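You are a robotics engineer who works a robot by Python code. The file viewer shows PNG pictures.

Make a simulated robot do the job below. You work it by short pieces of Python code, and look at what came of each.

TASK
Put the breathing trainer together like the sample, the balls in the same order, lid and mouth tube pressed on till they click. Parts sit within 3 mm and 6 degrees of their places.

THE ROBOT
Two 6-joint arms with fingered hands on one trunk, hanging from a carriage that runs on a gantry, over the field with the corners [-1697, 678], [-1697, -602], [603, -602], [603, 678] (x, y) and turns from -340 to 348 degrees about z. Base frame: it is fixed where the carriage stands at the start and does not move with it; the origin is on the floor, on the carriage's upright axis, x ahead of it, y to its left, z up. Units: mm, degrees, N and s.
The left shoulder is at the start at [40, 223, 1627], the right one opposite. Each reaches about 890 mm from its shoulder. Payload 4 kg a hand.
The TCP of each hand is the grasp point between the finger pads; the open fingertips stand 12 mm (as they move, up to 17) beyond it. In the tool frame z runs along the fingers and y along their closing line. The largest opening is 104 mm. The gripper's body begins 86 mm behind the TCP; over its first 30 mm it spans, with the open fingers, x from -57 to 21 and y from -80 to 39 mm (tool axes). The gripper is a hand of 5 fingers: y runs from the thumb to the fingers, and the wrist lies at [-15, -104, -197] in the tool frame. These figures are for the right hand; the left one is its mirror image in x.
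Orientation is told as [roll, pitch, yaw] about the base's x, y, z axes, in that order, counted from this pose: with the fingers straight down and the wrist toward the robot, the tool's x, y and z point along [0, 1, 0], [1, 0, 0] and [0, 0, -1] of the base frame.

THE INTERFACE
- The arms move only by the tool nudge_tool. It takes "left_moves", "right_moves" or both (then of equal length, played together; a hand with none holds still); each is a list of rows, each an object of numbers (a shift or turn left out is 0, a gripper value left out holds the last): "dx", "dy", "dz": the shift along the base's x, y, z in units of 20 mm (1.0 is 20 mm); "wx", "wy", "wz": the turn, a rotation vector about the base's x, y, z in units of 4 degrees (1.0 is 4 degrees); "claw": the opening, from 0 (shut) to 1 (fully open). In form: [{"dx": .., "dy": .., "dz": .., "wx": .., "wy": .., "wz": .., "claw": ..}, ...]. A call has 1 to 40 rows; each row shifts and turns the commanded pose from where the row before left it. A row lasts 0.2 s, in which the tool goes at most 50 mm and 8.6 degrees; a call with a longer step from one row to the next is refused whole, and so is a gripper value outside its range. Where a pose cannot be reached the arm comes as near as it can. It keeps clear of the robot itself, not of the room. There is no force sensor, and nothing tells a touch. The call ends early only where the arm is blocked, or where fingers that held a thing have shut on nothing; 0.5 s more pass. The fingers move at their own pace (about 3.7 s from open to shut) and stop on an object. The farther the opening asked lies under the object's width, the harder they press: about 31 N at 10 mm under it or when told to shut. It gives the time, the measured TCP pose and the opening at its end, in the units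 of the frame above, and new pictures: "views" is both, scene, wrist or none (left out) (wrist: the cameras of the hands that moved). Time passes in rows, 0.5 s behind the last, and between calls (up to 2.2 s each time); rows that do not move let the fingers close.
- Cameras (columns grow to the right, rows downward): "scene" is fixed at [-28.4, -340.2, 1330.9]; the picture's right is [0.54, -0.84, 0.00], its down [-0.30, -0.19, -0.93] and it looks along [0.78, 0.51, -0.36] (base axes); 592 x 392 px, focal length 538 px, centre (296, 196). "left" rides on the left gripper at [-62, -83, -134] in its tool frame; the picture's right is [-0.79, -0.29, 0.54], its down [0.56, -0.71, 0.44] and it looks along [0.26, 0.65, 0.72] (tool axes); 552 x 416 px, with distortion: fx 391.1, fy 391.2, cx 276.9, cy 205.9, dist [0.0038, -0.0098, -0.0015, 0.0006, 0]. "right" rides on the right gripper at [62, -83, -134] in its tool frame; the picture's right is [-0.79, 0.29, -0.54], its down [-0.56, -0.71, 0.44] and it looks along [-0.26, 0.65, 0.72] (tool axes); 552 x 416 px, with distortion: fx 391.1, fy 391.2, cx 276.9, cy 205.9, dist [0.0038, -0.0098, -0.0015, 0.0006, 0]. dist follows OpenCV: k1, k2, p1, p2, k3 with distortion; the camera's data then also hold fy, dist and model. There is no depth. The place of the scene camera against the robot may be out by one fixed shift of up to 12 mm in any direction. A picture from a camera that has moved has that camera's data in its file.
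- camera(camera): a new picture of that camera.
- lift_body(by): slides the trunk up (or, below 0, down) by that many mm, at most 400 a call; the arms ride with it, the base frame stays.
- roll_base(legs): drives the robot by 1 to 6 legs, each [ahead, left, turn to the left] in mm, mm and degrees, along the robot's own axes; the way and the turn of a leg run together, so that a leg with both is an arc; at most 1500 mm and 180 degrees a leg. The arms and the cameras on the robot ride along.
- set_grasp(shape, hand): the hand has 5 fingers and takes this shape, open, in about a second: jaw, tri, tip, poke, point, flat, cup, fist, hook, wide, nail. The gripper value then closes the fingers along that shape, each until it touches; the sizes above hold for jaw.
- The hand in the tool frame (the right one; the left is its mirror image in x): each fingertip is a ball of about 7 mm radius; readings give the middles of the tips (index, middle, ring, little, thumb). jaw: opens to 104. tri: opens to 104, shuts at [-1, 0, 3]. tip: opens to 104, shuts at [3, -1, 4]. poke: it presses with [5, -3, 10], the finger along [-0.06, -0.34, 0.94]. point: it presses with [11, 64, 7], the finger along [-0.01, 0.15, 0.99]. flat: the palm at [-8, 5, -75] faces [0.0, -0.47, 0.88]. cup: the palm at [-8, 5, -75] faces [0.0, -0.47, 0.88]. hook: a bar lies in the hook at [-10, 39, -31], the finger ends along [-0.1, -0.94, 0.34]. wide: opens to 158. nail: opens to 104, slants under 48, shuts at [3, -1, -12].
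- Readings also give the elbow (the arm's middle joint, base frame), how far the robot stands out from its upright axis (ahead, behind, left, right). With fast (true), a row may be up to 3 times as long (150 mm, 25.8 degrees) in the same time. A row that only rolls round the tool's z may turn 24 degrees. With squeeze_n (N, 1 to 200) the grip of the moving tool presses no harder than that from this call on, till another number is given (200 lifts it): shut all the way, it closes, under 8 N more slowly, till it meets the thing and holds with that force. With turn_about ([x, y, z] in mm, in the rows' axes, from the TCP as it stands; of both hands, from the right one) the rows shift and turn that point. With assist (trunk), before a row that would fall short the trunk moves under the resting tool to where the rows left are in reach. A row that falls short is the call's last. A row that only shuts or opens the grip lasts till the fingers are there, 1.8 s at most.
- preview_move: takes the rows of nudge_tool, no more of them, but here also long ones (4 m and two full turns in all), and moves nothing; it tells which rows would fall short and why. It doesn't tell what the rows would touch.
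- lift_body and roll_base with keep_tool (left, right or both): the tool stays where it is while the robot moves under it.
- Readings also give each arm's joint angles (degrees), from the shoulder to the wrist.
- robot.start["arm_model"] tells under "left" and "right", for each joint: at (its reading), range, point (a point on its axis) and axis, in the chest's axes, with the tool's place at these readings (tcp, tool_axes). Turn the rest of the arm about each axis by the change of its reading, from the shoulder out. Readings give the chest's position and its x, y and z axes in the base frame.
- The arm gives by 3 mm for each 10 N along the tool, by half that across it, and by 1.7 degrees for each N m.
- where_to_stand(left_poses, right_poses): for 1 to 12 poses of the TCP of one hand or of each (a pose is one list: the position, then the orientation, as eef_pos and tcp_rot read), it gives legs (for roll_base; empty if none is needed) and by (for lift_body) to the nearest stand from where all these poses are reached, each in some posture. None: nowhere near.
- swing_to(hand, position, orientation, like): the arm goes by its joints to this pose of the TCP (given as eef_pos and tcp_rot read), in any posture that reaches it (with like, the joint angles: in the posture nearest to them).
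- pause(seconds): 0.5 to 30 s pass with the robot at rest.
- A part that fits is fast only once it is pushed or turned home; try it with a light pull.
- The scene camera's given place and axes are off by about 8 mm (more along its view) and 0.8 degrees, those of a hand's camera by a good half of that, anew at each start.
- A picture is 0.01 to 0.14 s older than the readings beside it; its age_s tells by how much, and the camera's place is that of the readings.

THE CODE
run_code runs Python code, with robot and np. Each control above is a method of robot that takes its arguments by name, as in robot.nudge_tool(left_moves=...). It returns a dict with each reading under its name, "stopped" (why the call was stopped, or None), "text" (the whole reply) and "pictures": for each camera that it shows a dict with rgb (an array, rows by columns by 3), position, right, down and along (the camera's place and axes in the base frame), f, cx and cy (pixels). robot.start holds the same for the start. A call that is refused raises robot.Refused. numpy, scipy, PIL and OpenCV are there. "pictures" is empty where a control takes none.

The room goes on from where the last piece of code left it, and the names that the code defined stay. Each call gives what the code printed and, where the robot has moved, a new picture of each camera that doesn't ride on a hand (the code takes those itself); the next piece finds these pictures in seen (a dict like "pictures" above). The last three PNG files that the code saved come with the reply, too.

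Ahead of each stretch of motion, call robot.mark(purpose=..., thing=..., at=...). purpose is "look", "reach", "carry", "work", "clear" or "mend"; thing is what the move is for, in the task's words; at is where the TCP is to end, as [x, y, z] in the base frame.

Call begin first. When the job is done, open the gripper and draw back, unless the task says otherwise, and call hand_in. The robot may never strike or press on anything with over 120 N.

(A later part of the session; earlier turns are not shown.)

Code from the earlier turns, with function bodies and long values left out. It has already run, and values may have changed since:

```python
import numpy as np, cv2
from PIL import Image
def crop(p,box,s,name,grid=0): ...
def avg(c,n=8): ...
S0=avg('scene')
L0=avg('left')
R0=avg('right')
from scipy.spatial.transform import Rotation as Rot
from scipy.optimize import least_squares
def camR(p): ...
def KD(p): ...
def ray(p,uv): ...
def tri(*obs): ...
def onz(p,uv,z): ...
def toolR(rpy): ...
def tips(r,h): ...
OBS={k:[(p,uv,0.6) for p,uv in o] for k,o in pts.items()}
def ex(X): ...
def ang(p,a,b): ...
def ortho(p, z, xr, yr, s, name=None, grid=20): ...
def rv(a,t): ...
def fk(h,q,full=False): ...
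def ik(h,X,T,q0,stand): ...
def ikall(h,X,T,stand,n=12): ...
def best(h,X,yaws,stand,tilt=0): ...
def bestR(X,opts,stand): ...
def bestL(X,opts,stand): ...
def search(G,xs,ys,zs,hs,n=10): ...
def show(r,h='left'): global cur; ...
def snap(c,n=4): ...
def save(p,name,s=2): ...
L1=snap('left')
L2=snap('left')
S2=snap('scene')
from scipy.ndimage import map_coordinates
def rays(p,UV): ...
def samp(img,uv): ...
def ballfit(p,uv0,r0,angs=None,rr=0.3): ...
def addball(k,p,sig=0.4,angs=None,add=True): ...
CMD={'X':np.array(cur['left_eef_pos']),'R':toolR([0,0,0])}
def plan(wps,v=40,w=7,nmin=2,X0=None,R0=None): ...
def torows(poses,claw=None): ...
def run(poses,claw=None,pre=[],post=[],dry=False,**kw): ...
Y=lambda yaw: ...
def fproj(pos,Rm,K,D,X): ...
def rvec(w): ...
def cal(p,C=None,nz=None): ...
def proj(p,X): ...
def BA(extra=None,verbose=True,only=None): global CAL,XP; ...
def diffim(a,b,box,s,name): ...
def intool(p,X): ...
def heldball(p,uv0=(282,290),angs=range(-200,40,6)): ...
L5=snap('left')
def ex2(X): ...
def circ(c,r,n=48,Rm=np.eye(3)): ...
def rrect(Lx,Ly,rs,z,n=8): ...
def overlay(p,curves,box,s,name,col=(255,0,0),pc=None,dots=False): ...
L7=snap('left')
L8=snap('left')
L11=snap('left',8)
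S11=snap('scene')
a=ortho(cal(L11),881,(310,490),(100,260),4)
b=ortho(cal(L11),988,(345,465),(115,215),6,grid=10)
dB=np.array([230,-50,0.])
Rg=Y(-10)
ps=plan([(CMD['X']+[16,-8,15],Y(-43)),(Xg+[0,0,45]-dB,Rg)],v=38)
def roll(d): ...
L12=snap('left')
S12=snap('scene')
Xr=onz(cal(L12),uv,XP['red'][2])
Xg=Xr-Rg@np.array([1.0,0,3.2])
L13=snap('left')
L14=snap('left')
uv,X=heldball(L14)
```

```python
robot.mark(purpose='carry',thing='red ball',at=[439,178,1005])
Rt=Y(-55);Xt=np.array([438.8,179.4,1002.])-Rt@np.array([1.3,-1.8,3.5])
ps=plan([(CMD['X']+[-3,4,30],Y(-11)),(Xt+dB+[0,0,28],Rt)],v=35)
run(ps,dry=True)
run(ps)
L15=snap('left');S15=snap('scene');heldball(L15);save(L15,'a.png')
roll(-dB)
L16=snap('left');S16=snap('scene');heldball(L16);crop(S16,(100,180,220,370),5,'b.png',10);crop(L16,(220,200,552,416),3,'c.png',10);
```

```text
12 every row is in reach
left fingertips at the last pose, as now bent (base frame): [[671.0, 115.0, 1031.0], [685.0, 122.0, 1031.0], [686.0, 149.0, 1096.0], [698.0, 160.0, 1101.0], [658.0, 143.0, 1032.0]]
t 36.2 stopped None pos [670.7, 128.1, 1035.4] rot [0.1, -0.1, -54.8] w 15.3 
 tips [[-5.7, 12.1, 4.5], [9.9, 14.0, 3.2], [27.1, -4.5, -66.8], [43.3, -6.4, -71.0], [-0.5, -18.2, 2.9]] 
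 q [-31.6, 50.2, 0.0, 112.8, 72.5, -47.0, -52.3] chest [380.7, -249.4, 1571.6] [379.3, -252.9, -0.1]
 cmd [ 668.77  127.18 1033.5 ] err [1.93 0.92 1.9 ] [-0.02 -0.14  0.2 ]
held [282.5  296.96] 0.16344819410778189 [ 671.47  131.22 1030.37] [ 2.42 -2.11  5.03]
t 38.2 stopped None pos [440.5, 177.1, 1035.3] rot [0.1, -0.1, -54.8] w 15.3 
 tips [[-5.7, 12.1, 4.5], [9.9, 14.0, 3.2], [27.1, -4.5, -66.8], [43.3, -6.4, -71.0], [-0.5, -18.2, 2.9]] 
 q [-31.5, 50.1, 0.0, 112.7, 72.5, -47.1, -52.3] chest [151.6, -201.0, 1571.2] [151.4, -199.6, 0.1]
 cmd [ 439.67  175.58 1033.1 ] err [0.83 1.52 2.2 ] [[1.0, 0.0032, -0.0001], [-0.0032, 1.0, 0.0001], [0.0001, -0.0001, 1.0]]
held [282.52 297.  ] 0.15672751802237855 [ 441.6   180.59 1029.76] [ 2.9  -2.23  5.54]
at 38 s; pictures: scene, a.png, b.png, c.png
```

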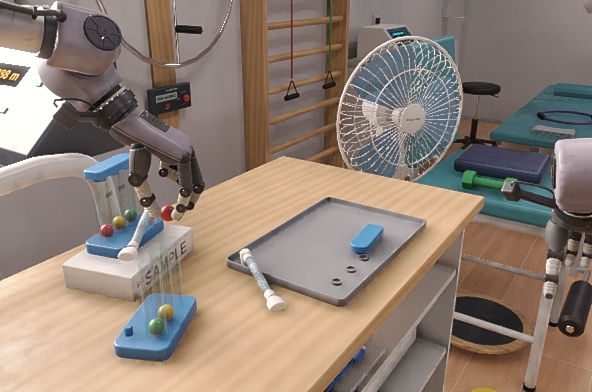

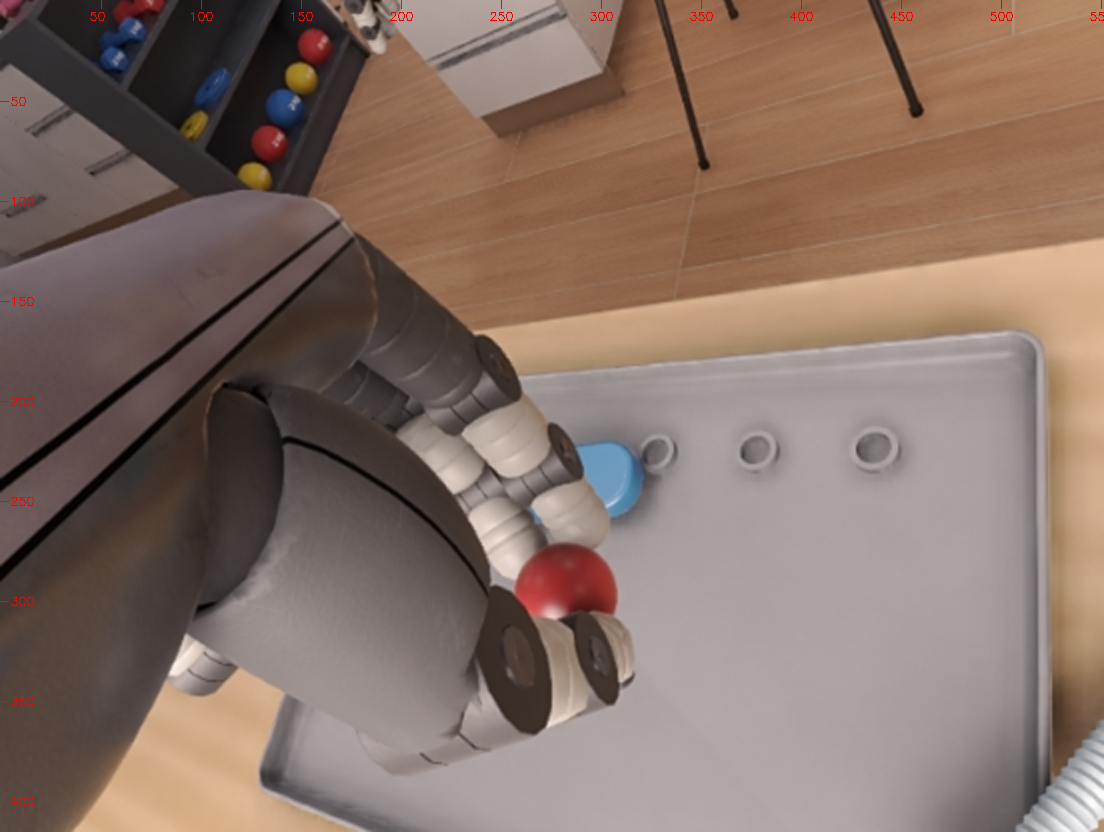

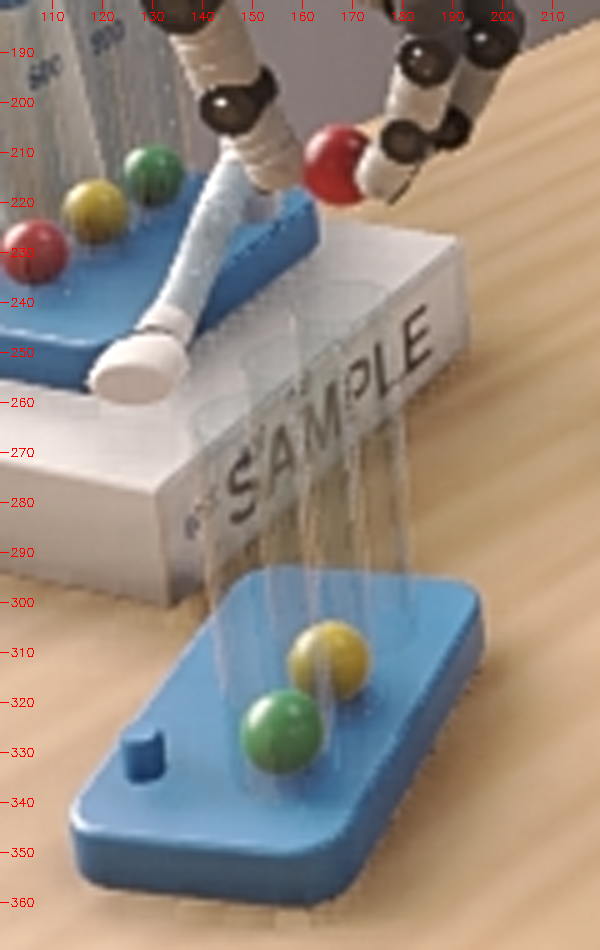

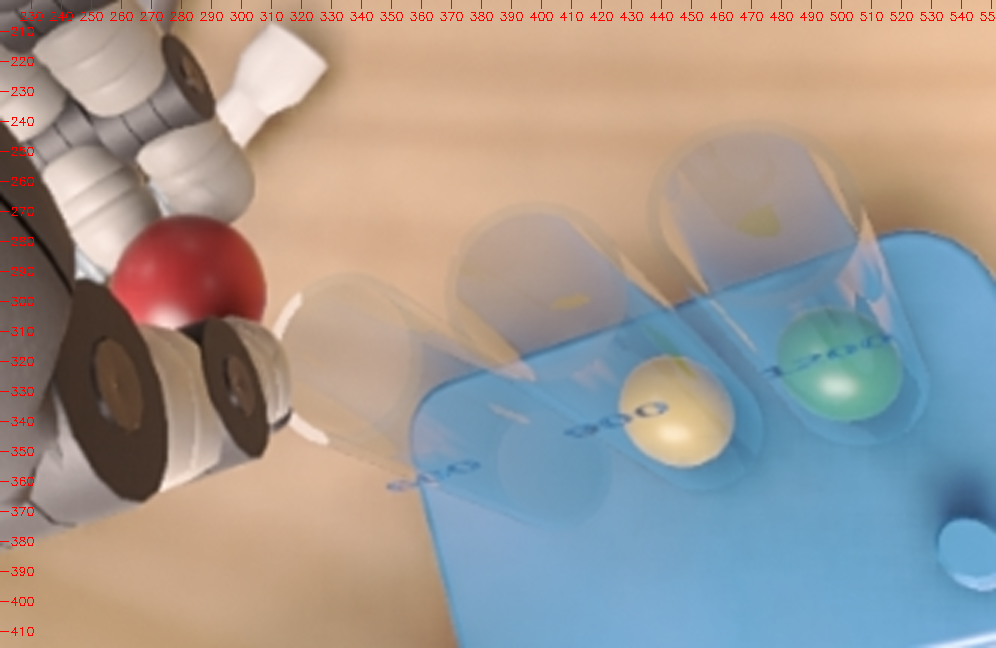

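```python
L16=snap('left',10)
uvL,Xh=heldball(L16);uvS,a,res=ballfit(S16,(168,212.5),8,list(range(-170,-50,6))+list(range(70,190,6)));OBS['h16']=[(L16,uvL,.5),(S16,uvS,.4)]
addball('g_in',L11,.6);addball('g_in',L16,.6)
uvS,a,res=ballfit(S11,(165.3,311.7),8,list(range(-190,80,6)));uvL,a,res=ballfit(L11,(374,339.5),18,list(range(0,240,6)));OBS['y_in']=[(S11,uvS,.4),(L11,uvL,.6),(L16,ballfit(L16,(444.7,336.3),18.7)[0],.5)]
OBS['porttop']+=[(L11,(455.3,402.5),.7)]
BA(ex2,only=['h16','porttop','red','g_in','y_in'])
def enh(p,k=2.5,s=4):
    g=p['rgb'].astype(np.float32);q=dict(p);q['rgb']=np.clip(g+k*(cv2.GaussianBlur(g,(0,0),0.6)-cv2.GaussianBlur(g,(0,0),s)),0,255).astype(np.uint8);return q
a=ortho(enh(cal(L16)),881,(345,465),(115,215),6,grid=10);b=ortho(enh(cal(L16)),988,(345,465),(115,215),6,grid=10);Image.fromarray(np.hstack([a,b])).save('a.png')
print(intool(L16,XP['h16']))
```

```text
held [282.52 297.  ] 0.14246962873851668 [ 441.55  180.61 1029.83] [ 2.87 -2.27  5.47]
g_in left pred [429.64 333.33] fit [428.56 332.83] diam 22.64 res 0.26
g_in left pred [498.56 318.46] fit [498.95 320.94] diam 22.43 res 0.36
cost 21.418144157952966
scene [ 5.09  4.17 -9.94 -0.82 -0.51 -0.22] [2.36 2.51 1.11 0.17 0.15 0.08]
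left [-0.72 -0.94 -4.7  -0.11 -0.35  0.01] [0.58 0.71 1.06 0.13 0.1  0.12]
right [5.71 1.32 3.85 0.08 0.33 0.06] [1.64 1.43 1.59 0.26 0.31 0.27]
red [882.93 -55.45 872.96] [1.06 0.68 1.18] [(-0.0, -0.1), (-0.0, -0.2), (0.0, 0.2), (0.1, -0.1), (0.2, -0.1), (0.0, 0.0), (-0.1, 0.0), (-0.1, -0.0)]
porttop [354.87 182.75 890.81] [0.7  0.63 1.21] [(0.4, -0.2), (0.2, -0.2), (0.4, 0.8), (-0.3, 0.0)]
g_in [376.9  151.09 890.93] [0.65 0.56 0.97] [(-0.1, 0.1), (-0.4, 0.0), (0.3, 0.1), (-0.1, -0.3)]
h16 [ 443.15  179.69 1029.08] [0.78 0.58 0.81] [(-0.1, -0.1), (-0.2, 0.2)]
y_in [407.68 165.11 891.87] [0.67 0.59 0.99] [(0.1, -0.1), (0.1, 0.2), (0.0, -0.1)]
[(0.3, 0.6), (0.3, 0.6), (-0.2, 0.5), (0.7, 0.5), (-0.0, -0.3), (-0.1, -0.0), (-0.5, 0.3), (-0.3, 0.2), (0.4, 0.2), (-0.1, -0.6), (-0.3, 1.1), (0.2, 1.7), (-2.4, -0.0), (-1.8, 0.5), (-0.5, -0.1), (0.3, -1.1), (1.0, -0.3), (-0.9, -2.1)]
nz [[ 0.24 -0.17  0.16 -0.02 -0.04 -0.  ]
 [-0.18  0.4  -0.11  0.02  0.01  0.  ]
 [ 0.38 -0.62  0.28 -0.04 -0.02 -0.  ]
 [-0.05  0.11 -0.04  0.    0.    0.  ]]
[ 3.65 -0.6   6.22]
at 38 s; pictures: a.png
```

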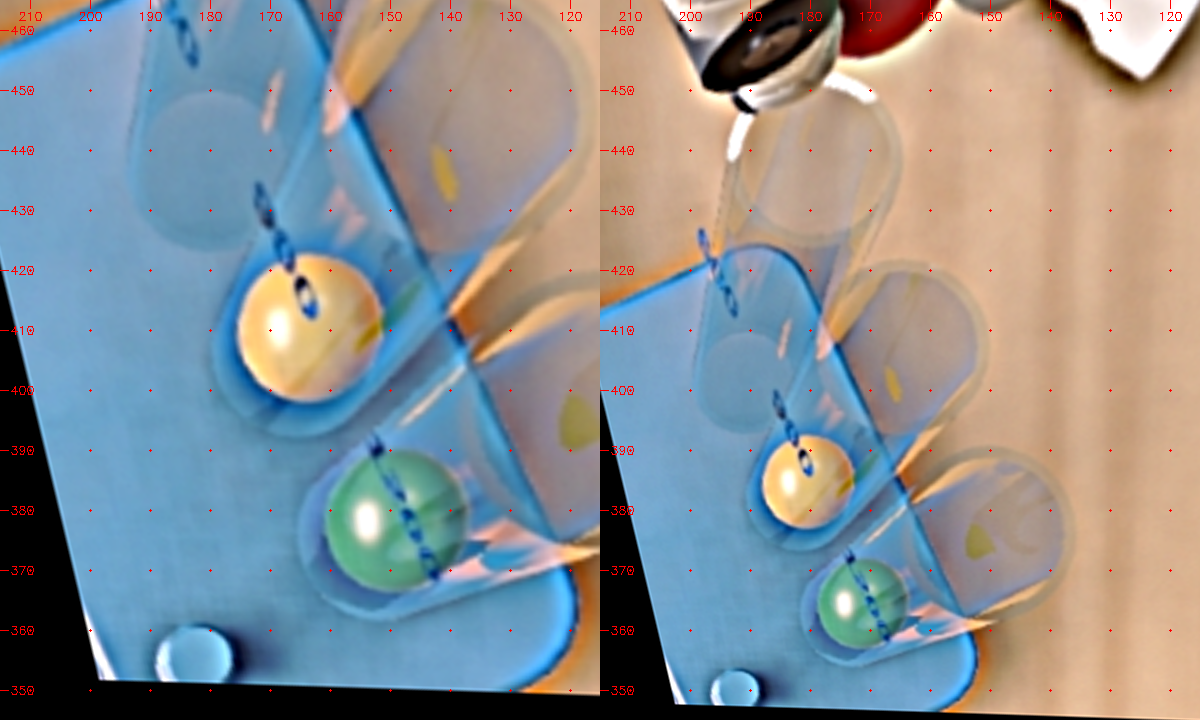

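```python
CMD['X']=np.array(cur['left_eef_pos'])
Xt=CMD['X']+np.array([438.3,179.3,1001.5])-[442.3,180,1029.6]
run(plan([(Xt,CMD['R'])],v=14))
L17=snap('left');S17=snap('scene');uv,X=heldball(L17)
assert np.linalg.norm(X[:2]-[438.3,179.3])<3.5
robot.mark(purpose='clear',thing='red ball',at=Xt.round().tolist())
run([],pre=[{'claw':0.36}])
L18=snap('left',8);S18=snap('scene');crop(S18,(100,180,220,370),5,'b.png',10);crop(L18,(220,180,552,416),3,'c.png',10);
```

```text
t 39.4 stopped None pos [436.4, 177.2, 1007.0] rot [0.1, -0.1, -54.8] w 15.3 
 tips [[-5.7, 12.1, 4.5], [9.9, 14.0, 3.2], [27.1, -4.5, -66.8], [43.3, -6.4, -71.0], [-0.5, -18.2, 2.9]] 
 q [-29.1, 44.3, 0.0, 108.0, 71.3, -49.6, -57.7] chest [149.9, -201.4, 1572.6] [145.9, -198.1, 0.5]
 cmd [ 436.5  176.4 1007.2] err [-0.1  0.8 -0.2] [-0.02 -0.14  0.2 ]
held [282.44 296.94] 0.13975376993691704 [ 436.59  179.29 1003.53] [ 1.36 -1.6   3.46]
t 40.9 stopped None pos [436.4, 177.3, 1007.2] rot [0.1, -0.1, -54.8] w 36.5 
 tips [[-7.5, 26.2, 3.7], [9.5, 26.4, 3.3], [25.9, -7.1, -56.3], [42.3, -8.7, -62.5], [0.1, -27.6, 2.9]] 
 q [-29.1, 44.4, 0.0, 108.1, 71.3, -49.6, -57.7] chest [149.9, -201.4, 1572.6] [145.9, -198.1, 0.5]
 cmd [ 436.5  176.4 1007.2] err [-0.1  0.9  0. ] [-0.02 -0.14  0.2 ]
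at 41 s; pictures: scene, b.png, c.png
```

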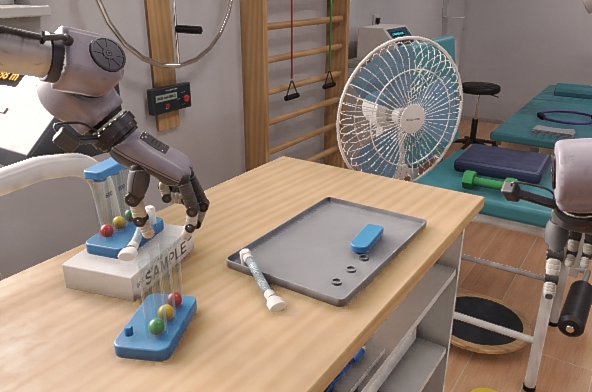

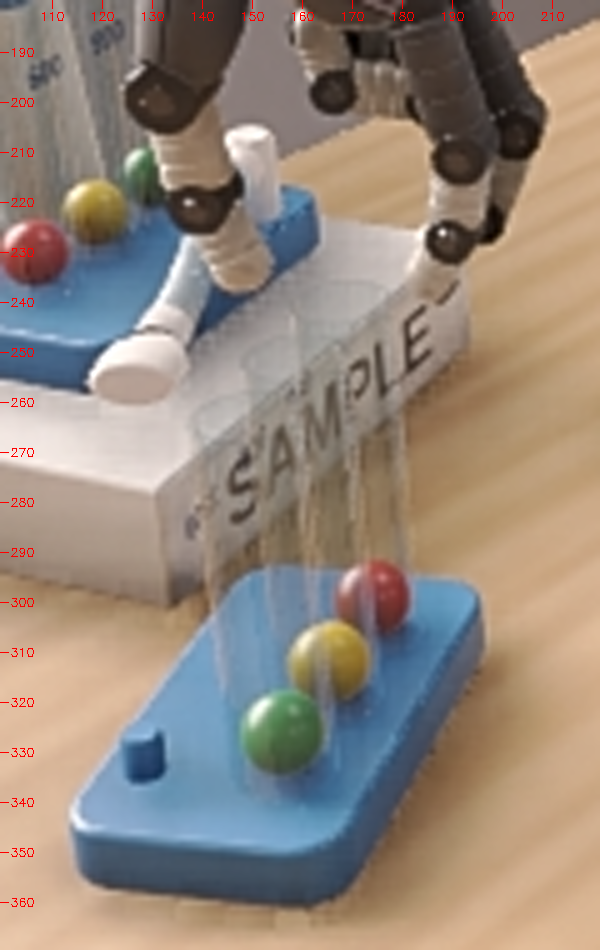

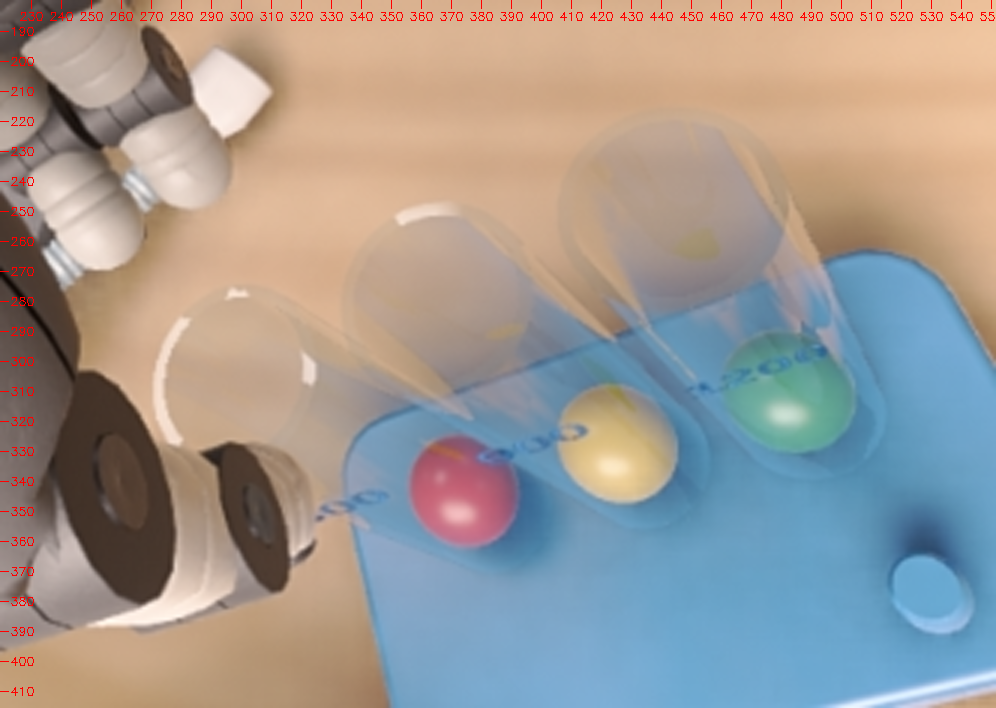

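```python
from scipy.spatial import ConvexHull
from scipy import ndimage as ndi
def blueness(p):
    g=p['rgb'].astype(float); return (g[...,2]-g[...,0])/(g[...,2]+g[...,0]+20)
def slab(Lx,Ly,rs,z0,z1,ft=2,fb=0.5):
    out=[];rs=np.array(rs,float)*np.ones(4)
    for a in [0,45,90]:
        i=ft*(1-np.cos(np.radians(a)));out.append(rrect(Lx-2*i,Ly-2*i,rs-i,z1-ft+ft*np.sin(np.radians(a)),7))
    for a in [0,90]:
        i=fb*(1-np.cos(np.radians(a)));out.append(rrect(Lx-2*i,Ly-2*i,rs-i,z0+fb-fb*np.sin(np.radians(a)),7))
    return np.vstack(out)
def place(M,x):
    Rm=rv([0,0,1],x[3]) if len(x)==4 else Rot.from_euler('xyz',[x[4],x[5],x[3]],degrees=True).as_matrix()
    return M@Rm.T+np.array(x[:3])
def hullpts(uv,step=2.5):
    H=uv[ConvexHull(uv).vertices];H=np.vstack([H,H[:1]]);d=np.linalg.norm(np.diff(H,axis=0),axis=1);s=np.r_[0,np.cumsum(d)]
    t=np.arange(0,s[-1],step);i=np.searchsorted(s,t,'right')-1;T=(H[i+1]-H[i])/d[i,None]
    return H[i]+T*(t-s[i])[:,None],np.c_[T[:,1],-T[:,0]]
def hulld(uv,E):
    eq=ConvexHull(uv).equations;return (E@eq[:,:2].T+eq[:,2]).max(1)
def blueedges(p,W,rng_=6,pc=None,mask=None,thr=0.09):
    pc=pc or cal(p);Q,N=hullpts(proj(pc,W));B=blueness(p);h,w=B.shape;E=[];img=p['rgb']
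    ts=np.arange(-rng_,rng_,0.1)
    for q,n in zip(Q,N):
        if not(4<q[0]<w-5 and 4<q[1]<h-5):continue
        if mask is not None and mask[int(q[1]),int(q[0])]:continue
        U=q+ts[:,None]*n;b=map_coordinates(B,[U[:,1],U[:,0]],order=1,mode='nearest')
        if b[0]<thr or b[-1]>thr: continue
        k=np.argmax(b<thr);t2=ts[k]+np.arange(-1.5,1.5,.1)
        g=np.linalg.norm(samp(img,q+(t2[:,None]+.7)*n)-samp(img,q+(t2[:,None]-.7)*n),axis=1);g=np.maximum(g-0.7*g.max(),0)
        E.append(q+(t2@g/g.sum())*n)
    return np.array(E)
def fitsil(fun,x0,views,free,prior=None,rngs=(7,4),masks=None,pcs=None):
    x=np.array(x0,float);free=list(free);pcs=pcs or [cal(p) for p in views];masks=masks or [None]*len(views)
    for rg in rngs:
        Es=[blueedges(p,fun(x),rg,pc,m) for p,pc,m in zip(views,pcs,masks)]
        def f(y):
            z=x.copy();z[free]=y;W=fun(z);r=[hulld(proj(pc,W),E) for pc,E in zip(pcs,Es) if len(E)]
            if prior is not None:r.append(prior(z))
            return np.concatenate(r)
        s=least_squares(f,x[free],loss='cauchy',f_scale=0.5,diff_step=None,x_scale=1.0);x[free]=s.x
    print('fit',x,[(len(E),round(float(np.median(np.abs(hulld(proj(pc,fun(x)),E)))),2)) for pc,E in zip(pcs,Es) if len(E)]);return x
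def ovsil(p,W,box,s,name='t.png',pc=None,extra=[]):
    pc=pc or cal(p);im=overlay(p,extra,box,s,name,pc=pc,dots=True);Q,_=hullpts(proj(pc,W),1.5)
    for u in (Q-box[:2]+.5)*s: cv2.circle(im,(int(u[0]),int(u[1])),1,(255,0,0),-1)
    Image.fromarray(im).save(name);return im
def hcat(ims,name):
    h=max(i.shape[0] for i in ims);Image.fromarray(np.hstack([np.pad(i,((0,h-i.shape[0]),(0,4),(0,0))) for i in ims])).save(name)
lidf=lambda x:place(slab(x[4],x[5],[x[6],x[7],x[7],x[6]],-x[8],0),x[:4])
xl=fitsil(lidf,[800,43,884,3,106,38,6,16,12],[R0,L1,L2,S2],range(9),rngs=(9,4,3))
LID=slab(xl[4],xl[5],[xl[6],xl[7],xl[7],xl[6]],-xl[8],0)
xls=fitsil(lambda x:place(LID,x),[514,385,1046,195],[S0,L0],range(4),rngs=(7,4))
basef=lambda x:place(slab(x[4],x[5],x[6],-x[7],0,2.5,1),x[:4])
xb=fitsil(basef,[400,176,881,25,130,76,12,19],[S2,L5,L7,L11,L16],range(8),rngs=(7,4))
BASE=slab(xb[4],xb[5],xb[6],-xb[7],0,2.5,1)
xbs=fitsil(lambda x:place(BASE,x),[517,372,924,195],[S0,L0],range(4),rngs=(7,4))
print('lid in sample base',rv([0,0,1],-xbs[3])@(xls[:3]-xbs[:3]),'mid tube in work base',rv([0,0,1],-xb[3])@(np.array([407.1,165,988])-xb[:3]),'port',rv([0,0,1],-xb[3])@(XP['porttop']-xb[:3]),'sample elbow',rv([0,0,1],-xbs[3])@(XP['s_elbowtop']-xbs[:3]))
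hcat([ovsil(L2,lidf(xl),(395,125,505,225),5),ovsil(S2,lidf(xl),(340,212,395,262),10)],'a.png')
hcat([ovsil(L0,place(LID,xls),(280,280,520,416),3,extra=[place(BASE,xbs)]),ovsil(S0,place(LID,xls),(75,145,175,270),5,extra=[place(BASE,xbs)])],'b.png')
hcat([ovsil(L7,basef(xb),(240,280,460,416),3),ovsil(S2,basef(xb),(105,280,205,370),5)],'c.png')
```

```text
fit [808.68  44.47 884.4    6.37 105.42  35.18   8.63  15.44  13.24] [(103, 0.39), (91, 0.35), (97, 0.23), (39, 0.23)]
fit [ 514.25  386.3  1046.06  196.42] [(49, 1.34), (110, 0.3)]
fit [402.89 177.35 880.08  24.98 133.02  78.62  12.19  18.33] [(96, 0.45), (94, 0.38), (98, 0.25), (108, 1.07), (100, 0.3)]
fit [517.09 373.67 923.9  194.94] [(42, 0.29), (63, 0.34)]
lid in sample base [ -0.51 -12.94 122.16] mid tube in work base [ -1.4  -12.98 107.92] port [-41.25  25.17  10.74] sample elbow [-40.4   24.98  29.93]
at 41 s; pictures: b.png, t.png, c.png
```

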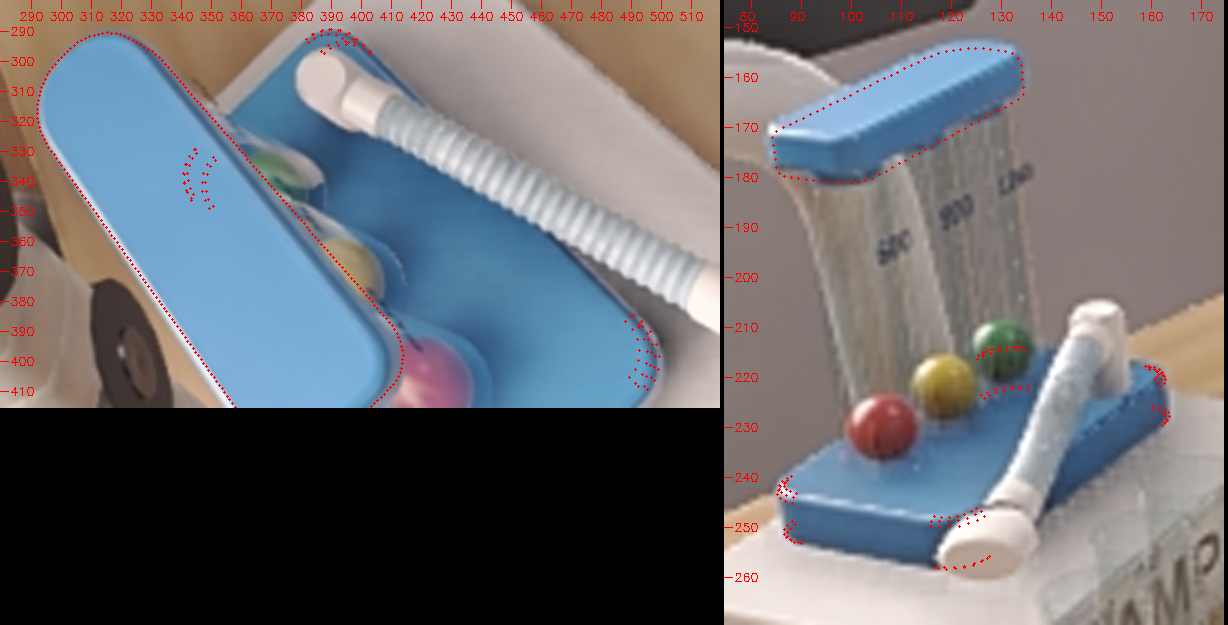

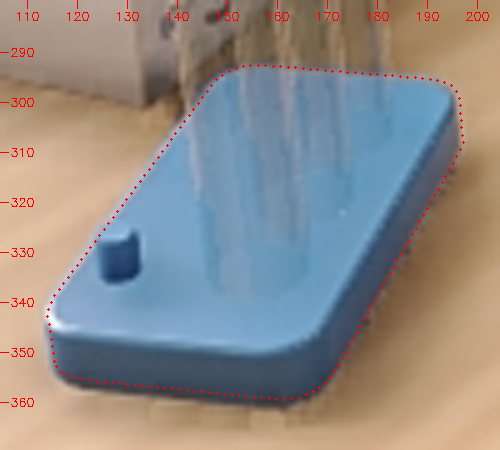

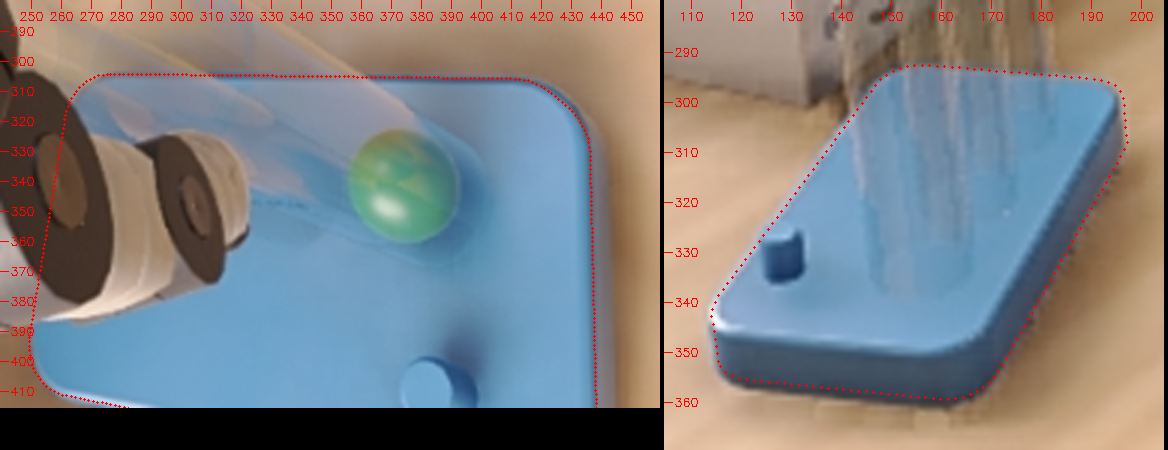

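```python
import os
os.makedirs('/tmp/t',exist_ok=True)
def ovsil(p,W,box,s,name='/tmp/t/t.jpg',pc=None,extra=[]):
    pc=pc or cal(p);im=overlay(p,extra,box,s,name,pc=pc,dots=True);Q,_=hullpts(proj(pc,W),1.5)
    for u in (Q-box[:2]+.5)*s: cv2.circle(im,(int(u[0]),int(u[1])),1,(255,0,0),-1)
    Image.fromarray(im).save(name);return im
hcat([ovsil(L2,lidf(xl),(395,125,505,225),5),ovsil(R0,lidf(xl),(90,0,200,105),5)],'a.png')
xl2=fitsil(lambda x:place(LID,x),xl[:4],[S18,L8],[0,1,3],rngs=(6,3))
hcat([ovsil(L8,place(LID,xl2),(180,60,310,180),5),ovsil(S18,place(LID,xl2),(340,212,395,262),10)],'b.png')
crop(S0,(78,145,142,192),16,'c.png',5);
```

```text
fit [808.7   44.91 884.4    6.51] [(39, 0.31), (120, 0.4)]
at 41 s; pictures: a.png, b.png, c.png
```

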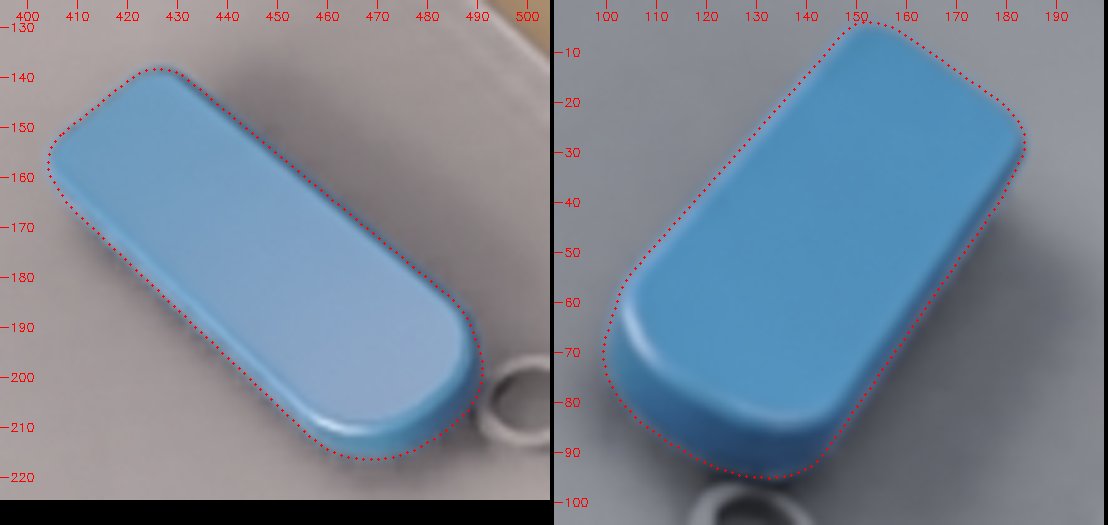

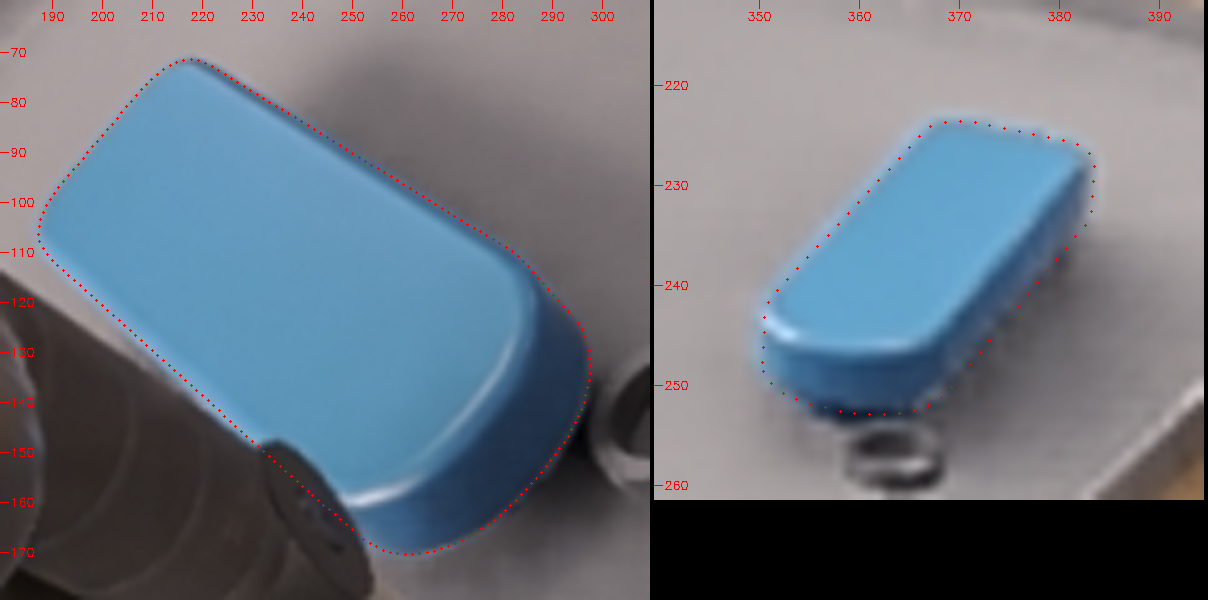

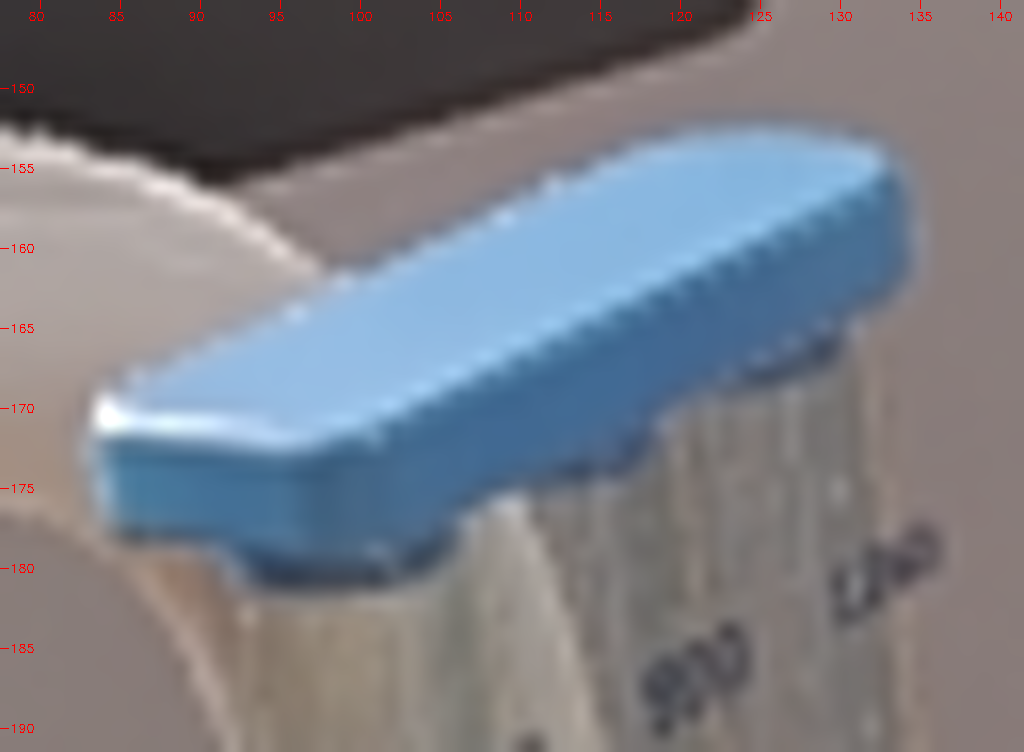

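```python
dB=np.array([220,0,0.]);print(bestL((808.7,44.9,882),[(0,-83.5)],np.array([370,-200,1572,0.])))
Rg=Y(-83.5);Xg=np.array([808.7,44.9,878.3])-Rg@np.array([0.7,-0.7,3.7]);print(Xg)
robot.mark(purpose='reach',thing='lid',at=Xg.round().tolist())
ps=plan([(CMD['X']+[14,-8,14],Y(-57)),(Xg+[0,0,45]-dB,Rg)],v=35)
run(ps,dry=True)
print([p[0].round().tolist() for p in ps])
run(ps,0.50)
L19=snap('left');S19=snap('scene');save(L19,'a.png')
roll(dB)
L20=snap('left');S20=snap('scene');ovsil(L20,place(LID,xl2),(200,180,480,416),4,'b.png');
```

```text
(np.float64(29.700308716685278), -83.5, array([  21.5 ,    7.96,    0.  ,   44.7 ,   47.51,  -71.31, -104.35]))
[808.08  44.13 882.  ]
9 every row is in reach
left fingertips at the last pose, as now bent (base frame): [[583.0, 17.0, 923.0], [601.0, 19.0, 923.0], [613.0, 54.0, 983.0], [629.0, 58.0, 989.0], [585.0, 71.0, 924.0]]
[[445.0, 172.0, 1018.0], [461.0, 161.0, 1021.0], [481.0, 147.0, 1020.0], [502.0, 131.0, 1016.0], [522.0, 113.0, 1008.0], [543.0, 94.0, 993.0], [563.0, 72.0, 969.0], [580.0, 54.0, 943.0], [588.0, 44.0, 927.0]]
t 43.2 stopped None pos [587.8, 45.0, 927.4] rot [-0.1, -0.2, -83.2] w 48.9 
 tips [[-7.6, 33.4, 3.7], [9.3, 32.3, 4.4], [26.0, -7.6, -54.9], [42.3, -8.7, -62.5], [-0.3, -32.2, 3.2]] 
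 q [14.6, 8.8, 0.0, 64.1, 46.5, -79.6, -94.6] chest [149.9, -201.4, 1572.7] [145.9, -198.1, 0.5]
 cmd [588.08  44.13 927.  ] err [-0.28  0.87  0.4 ] [-0.21  0.08  0.3 ]
t 45.1 stopped None pos [808.2, 43.3, 927.3] rot [0.0, -0.1, -83.3] w 48.9 
 tips [[-7.6, 33.4, 3.7], [9.3, 32.3, 4.4], [26.0, -7.6, -54.9], [42.3, -8.7, -62.5], [-0.3, -32.2, 3.2]] 
 q [14.5, 8.8, 0.0, 64.2, 46.5, -79.7, -94.6] chest [370.5, -199.1, 1571.6] [368.3, -196.7, -0.1]
 cmd [808.68  46.43 925.9 ] err [-0.48 -3.13  1.4 ] [[1.0, 0.0032, 0.0002], [-0.0032, 1.0, 0.0], [-0.0002, 0.0, 1.0]]
at 45 s; pictures: scene, a.png, b.png
```

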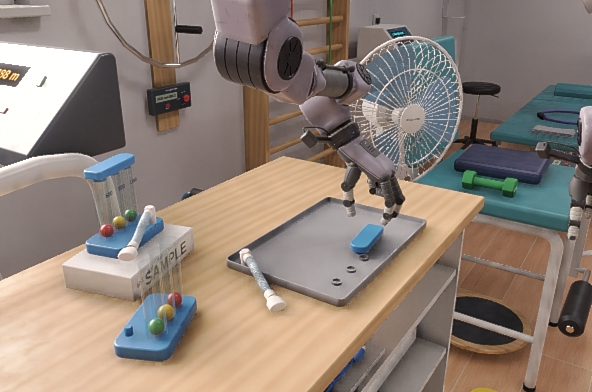

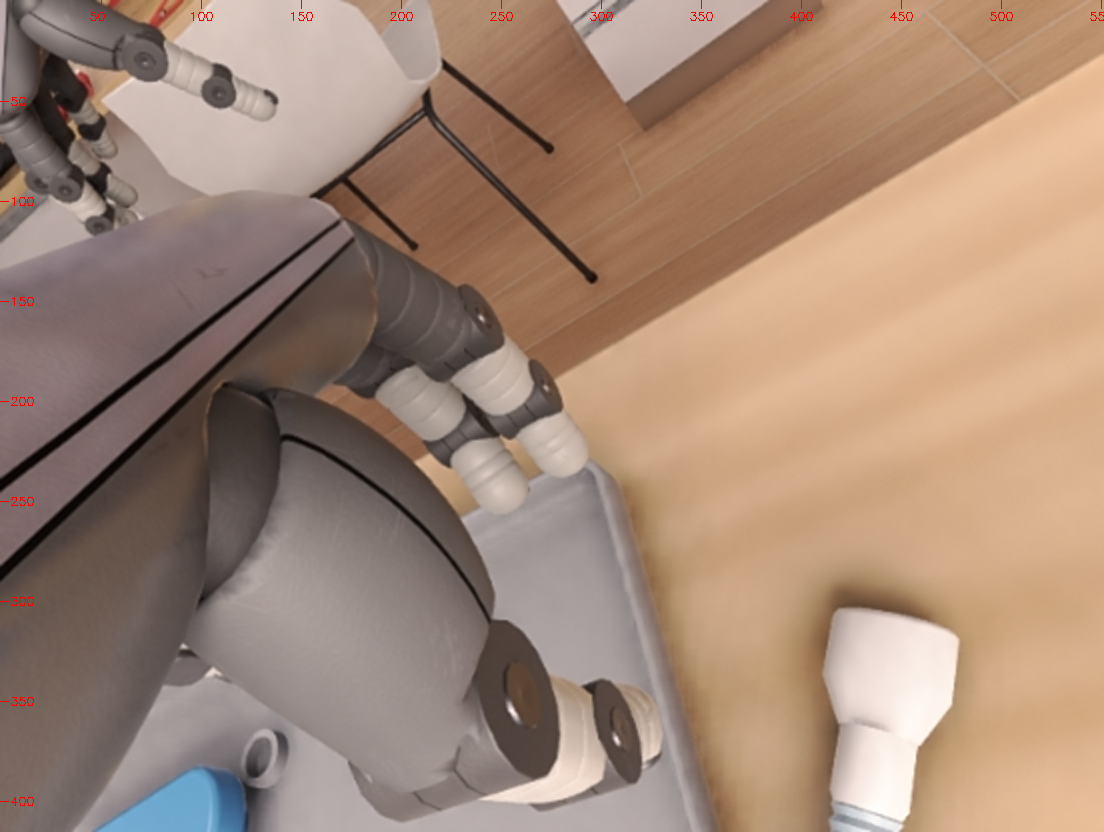

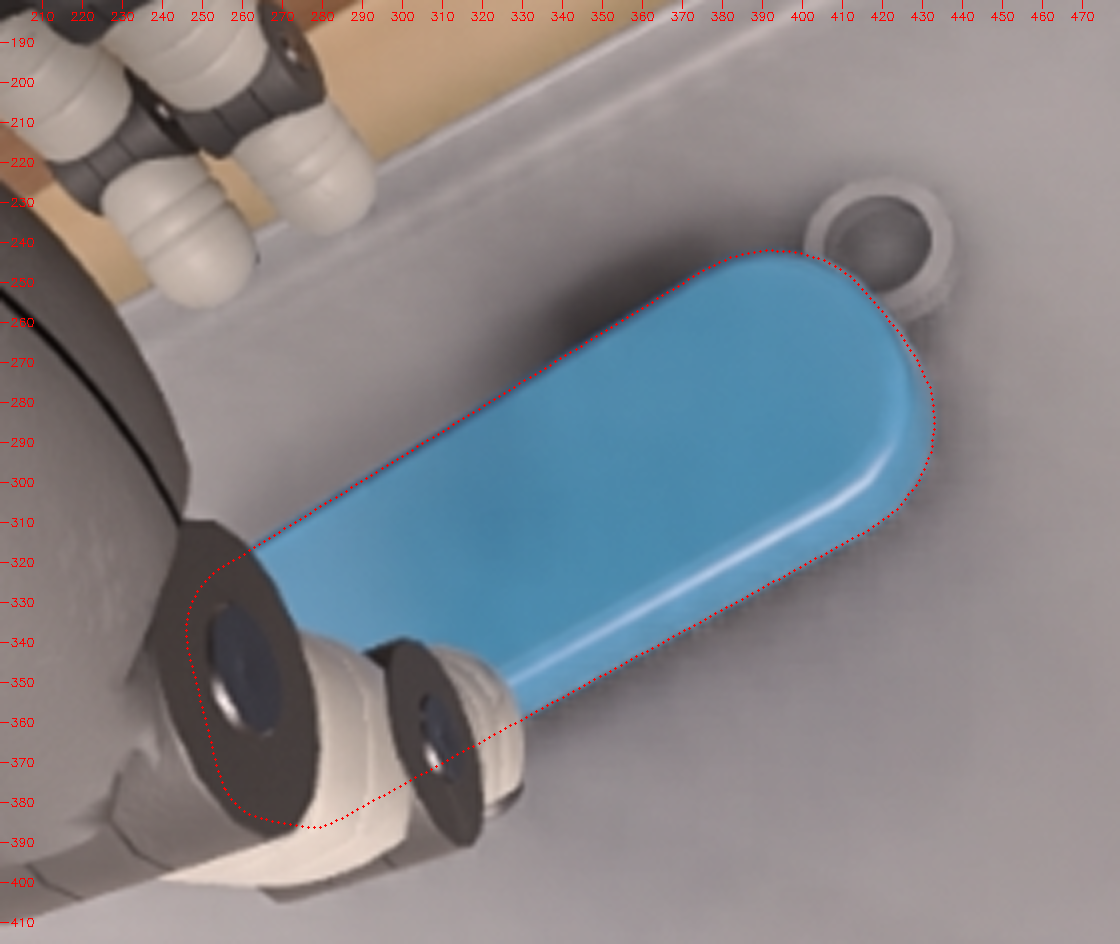

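```python
CMD['X']=np.array(cur['left_eef_pos'])
run(plan([(Xg,Rg)],v=14))
L21=snap('left');S21=snap('scene')
r=run([],pre=[{'claw':0.0}],squeeze_n=30)
L22=snap('left');S22=snap('scene')
hcat([ovsil(p,place(LID,xl2),(200,180,440,400),3) for p in (L21,L22)],'a.png')
hcat([ovsil(p,place(LID,xl2),(335,200,400,265),9) for p in (S21,S22)],'b.png')
```

```text
t 46.6 stopped None pos [809.0, 46.3, 882.3] rot [-0.1, -0.2, -83.3] w 48.9 
 tips [[-7.6, 33.4, 3.7], [9.3, 32.3, 4.4], [26.0, -7.6, -54.9], [42.3, -8.7, -62.5], [-0.3, -32.2, 3.2]] 
 q [21.2, 8.0, 0.0, 45.2, 47.7, -71.4, -104.2] chest [371.0, -199.1, 1571.6] [372.3, -200.5, 0.3]
 cmd [808.08  44.13 882.  ] err [0.92 2.17 0.3 ] [-0.21  0.08  0.2 ]
t 48.3 stopped None pos [809.1, 46.3, 882.4] rot [0.0, -0.1, -83.3] w 24.8 
 tips [[-7.0, 21.3, 4.7], [10.0, 21.2, 3.5], [26.3, -7.4, -60.3], [42.1, -9.3, -67.4], [2.0, -23.2, 2.7]] 
 q [21.2, 8.0, 0.0, 45.2, 47.6, -71.4, -104.2] chest [371.0, -199.1, 1571.6] [372.3, -200.5, 0.3]
 cmd [808.08  44.13 882.  ] err [1.02 2.17 0.4 ] [-0.1  -0.01  0.2 ]
at 48 s; pictures: scene, a.png, b.png
```

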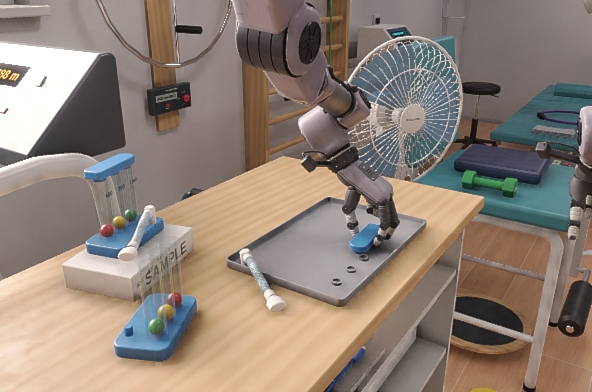

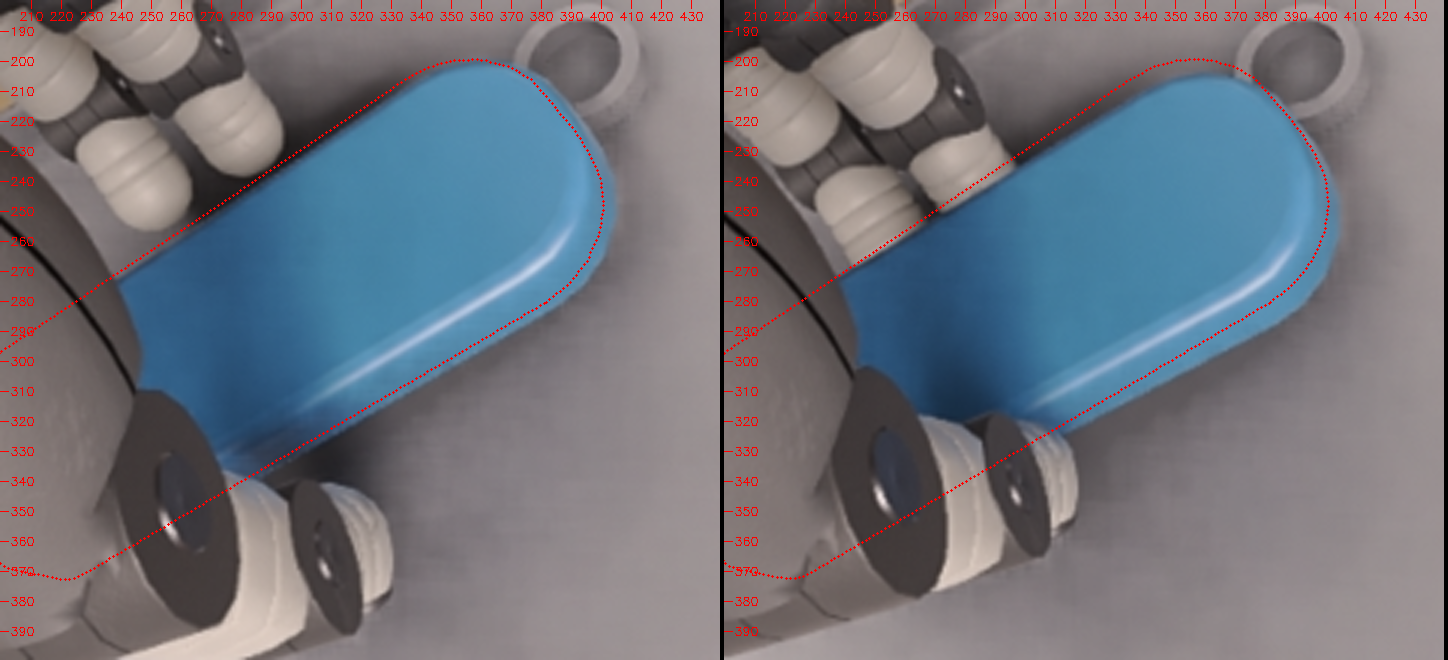

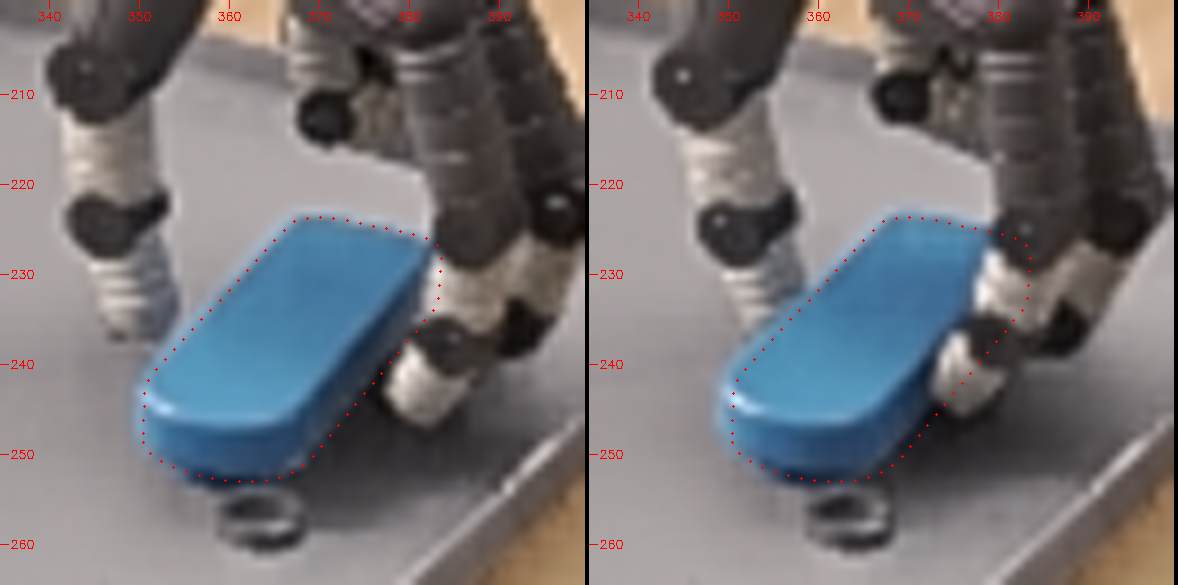

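```python
def polymask(p,polys):
    m=np.zeros(p['rgb'].shape[:2],np.uint8)
    for q in polys: cv2.fillPoly(m,[np.array(q,np.int32)],1)
    return m.astype(bool)
HM=polymask(L22,[[(0,0),(240,0),(243,270),(252,298),(275,312),(305,312),(320,325),(325,416),(0,416)]])
x22=fitsil(lambda x:place(LID,x),xl2,[L22],[0,1,3],rngs=(10,4),masks=[HM])
def toolpose(p): s=p['st'];return np.array(s['left_eef_pos']),toolR(s['left_tcp_rot'])
Xh,Rh=toolpose(L22);lid_t=Rh.T@(x22[:3]-Xh);print(lid_t)
Rt=rv([0,0,1],24.9-x22[3])@CMD['R'];Xt=np.array([407.1,165,1004])-Rt@lid_t;print(Xt)
robot.mark(purpose='carry',thing='lid',at=Xt.round().tolist())
CMD['X']=(CMD['X']+Xh)/2
ps=plan([(CMD['X']+[-2,2,30],CMD['R']),(Xt+dB+[0,0,26],Rt)],v=35)
run(ps,dry=True)
run(ps)
L23=snap('left');S23=snap('scene');save(L23,'a.png')
assert cur['left_width']>20
roll(-dB)
L24=snap('left',8);S24=snap('scene',8);crop(S24,(100,180,220,370),6,'b.png',10);crop(L24,(220,180,552,416),3,'c.png',10);
```

```text
fit [808.07  46.04 884.4    3.61] [(129, 0.17)]
[-1.05  0.14 -2.  ]
[ 407.96  165.62 1002.  ]
10 every row is in reach
left fingertips at the last pose, as now bent (base frame): [[631.0, 144.0, 1024.0], [646.0, 152.0, 1024.0], [647.0, 185.0, 1089.0], [660.0, 194.0, 1095.0], [618.0, 187.0, 1024.0]]
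t 51.0 stopped None pos [628.2, 166.4, 1027.1] rot [-0.1, -0.4, -61.9] w 24.6 
 tips [[-7.0, 21.3, 4.7], [10.0, 21.2, 3.5], [27.4, -5.6, -66.1], [43.6, -7.7, -71.2], [0.9, -23.5, 2.5]] 
 q [-35.5, 51.0, 0.0, 114.2, 75.8, -47.5, -60.5] chest [371.0, -199.1, 1571.6] [372.3, -200.5, 0.3]
 cmd [ 627.96  165.62 1028.  ] err [ 0.24  0.78 -0.9 ] [-0.4  -0.1   0.31]
t 53.0 stopped None pos [407.4, 165.4, 1027.4] rot [-0.1, -0.4, -61.9] w 24.5 
 tips [[-7.0, 21.3, 4.7], [10.3, 22.0, 2.7], [27.4, -5.6, -66.1], [42.8, -6.7, -71.9], [0.6, -22.9, 3.4]] 
 q [-35.4, 50.9, 0.0, 114.2, 75.7, -47.6, -60.5] chest [152.2, -201.5, 1571.7] [150.0, -201.6, 0.4]
 cmd [ 409.16  163.22 1028.1 ] err [-1.76  2.18 -0.7 ] [[1.0, 0.0032, -0.0001], [-0.0032, 1.0, 0.0], [0.0001, 0.0, 1.0]]
at 53 s; pictures: scene, a.png, b.png, c.png
```

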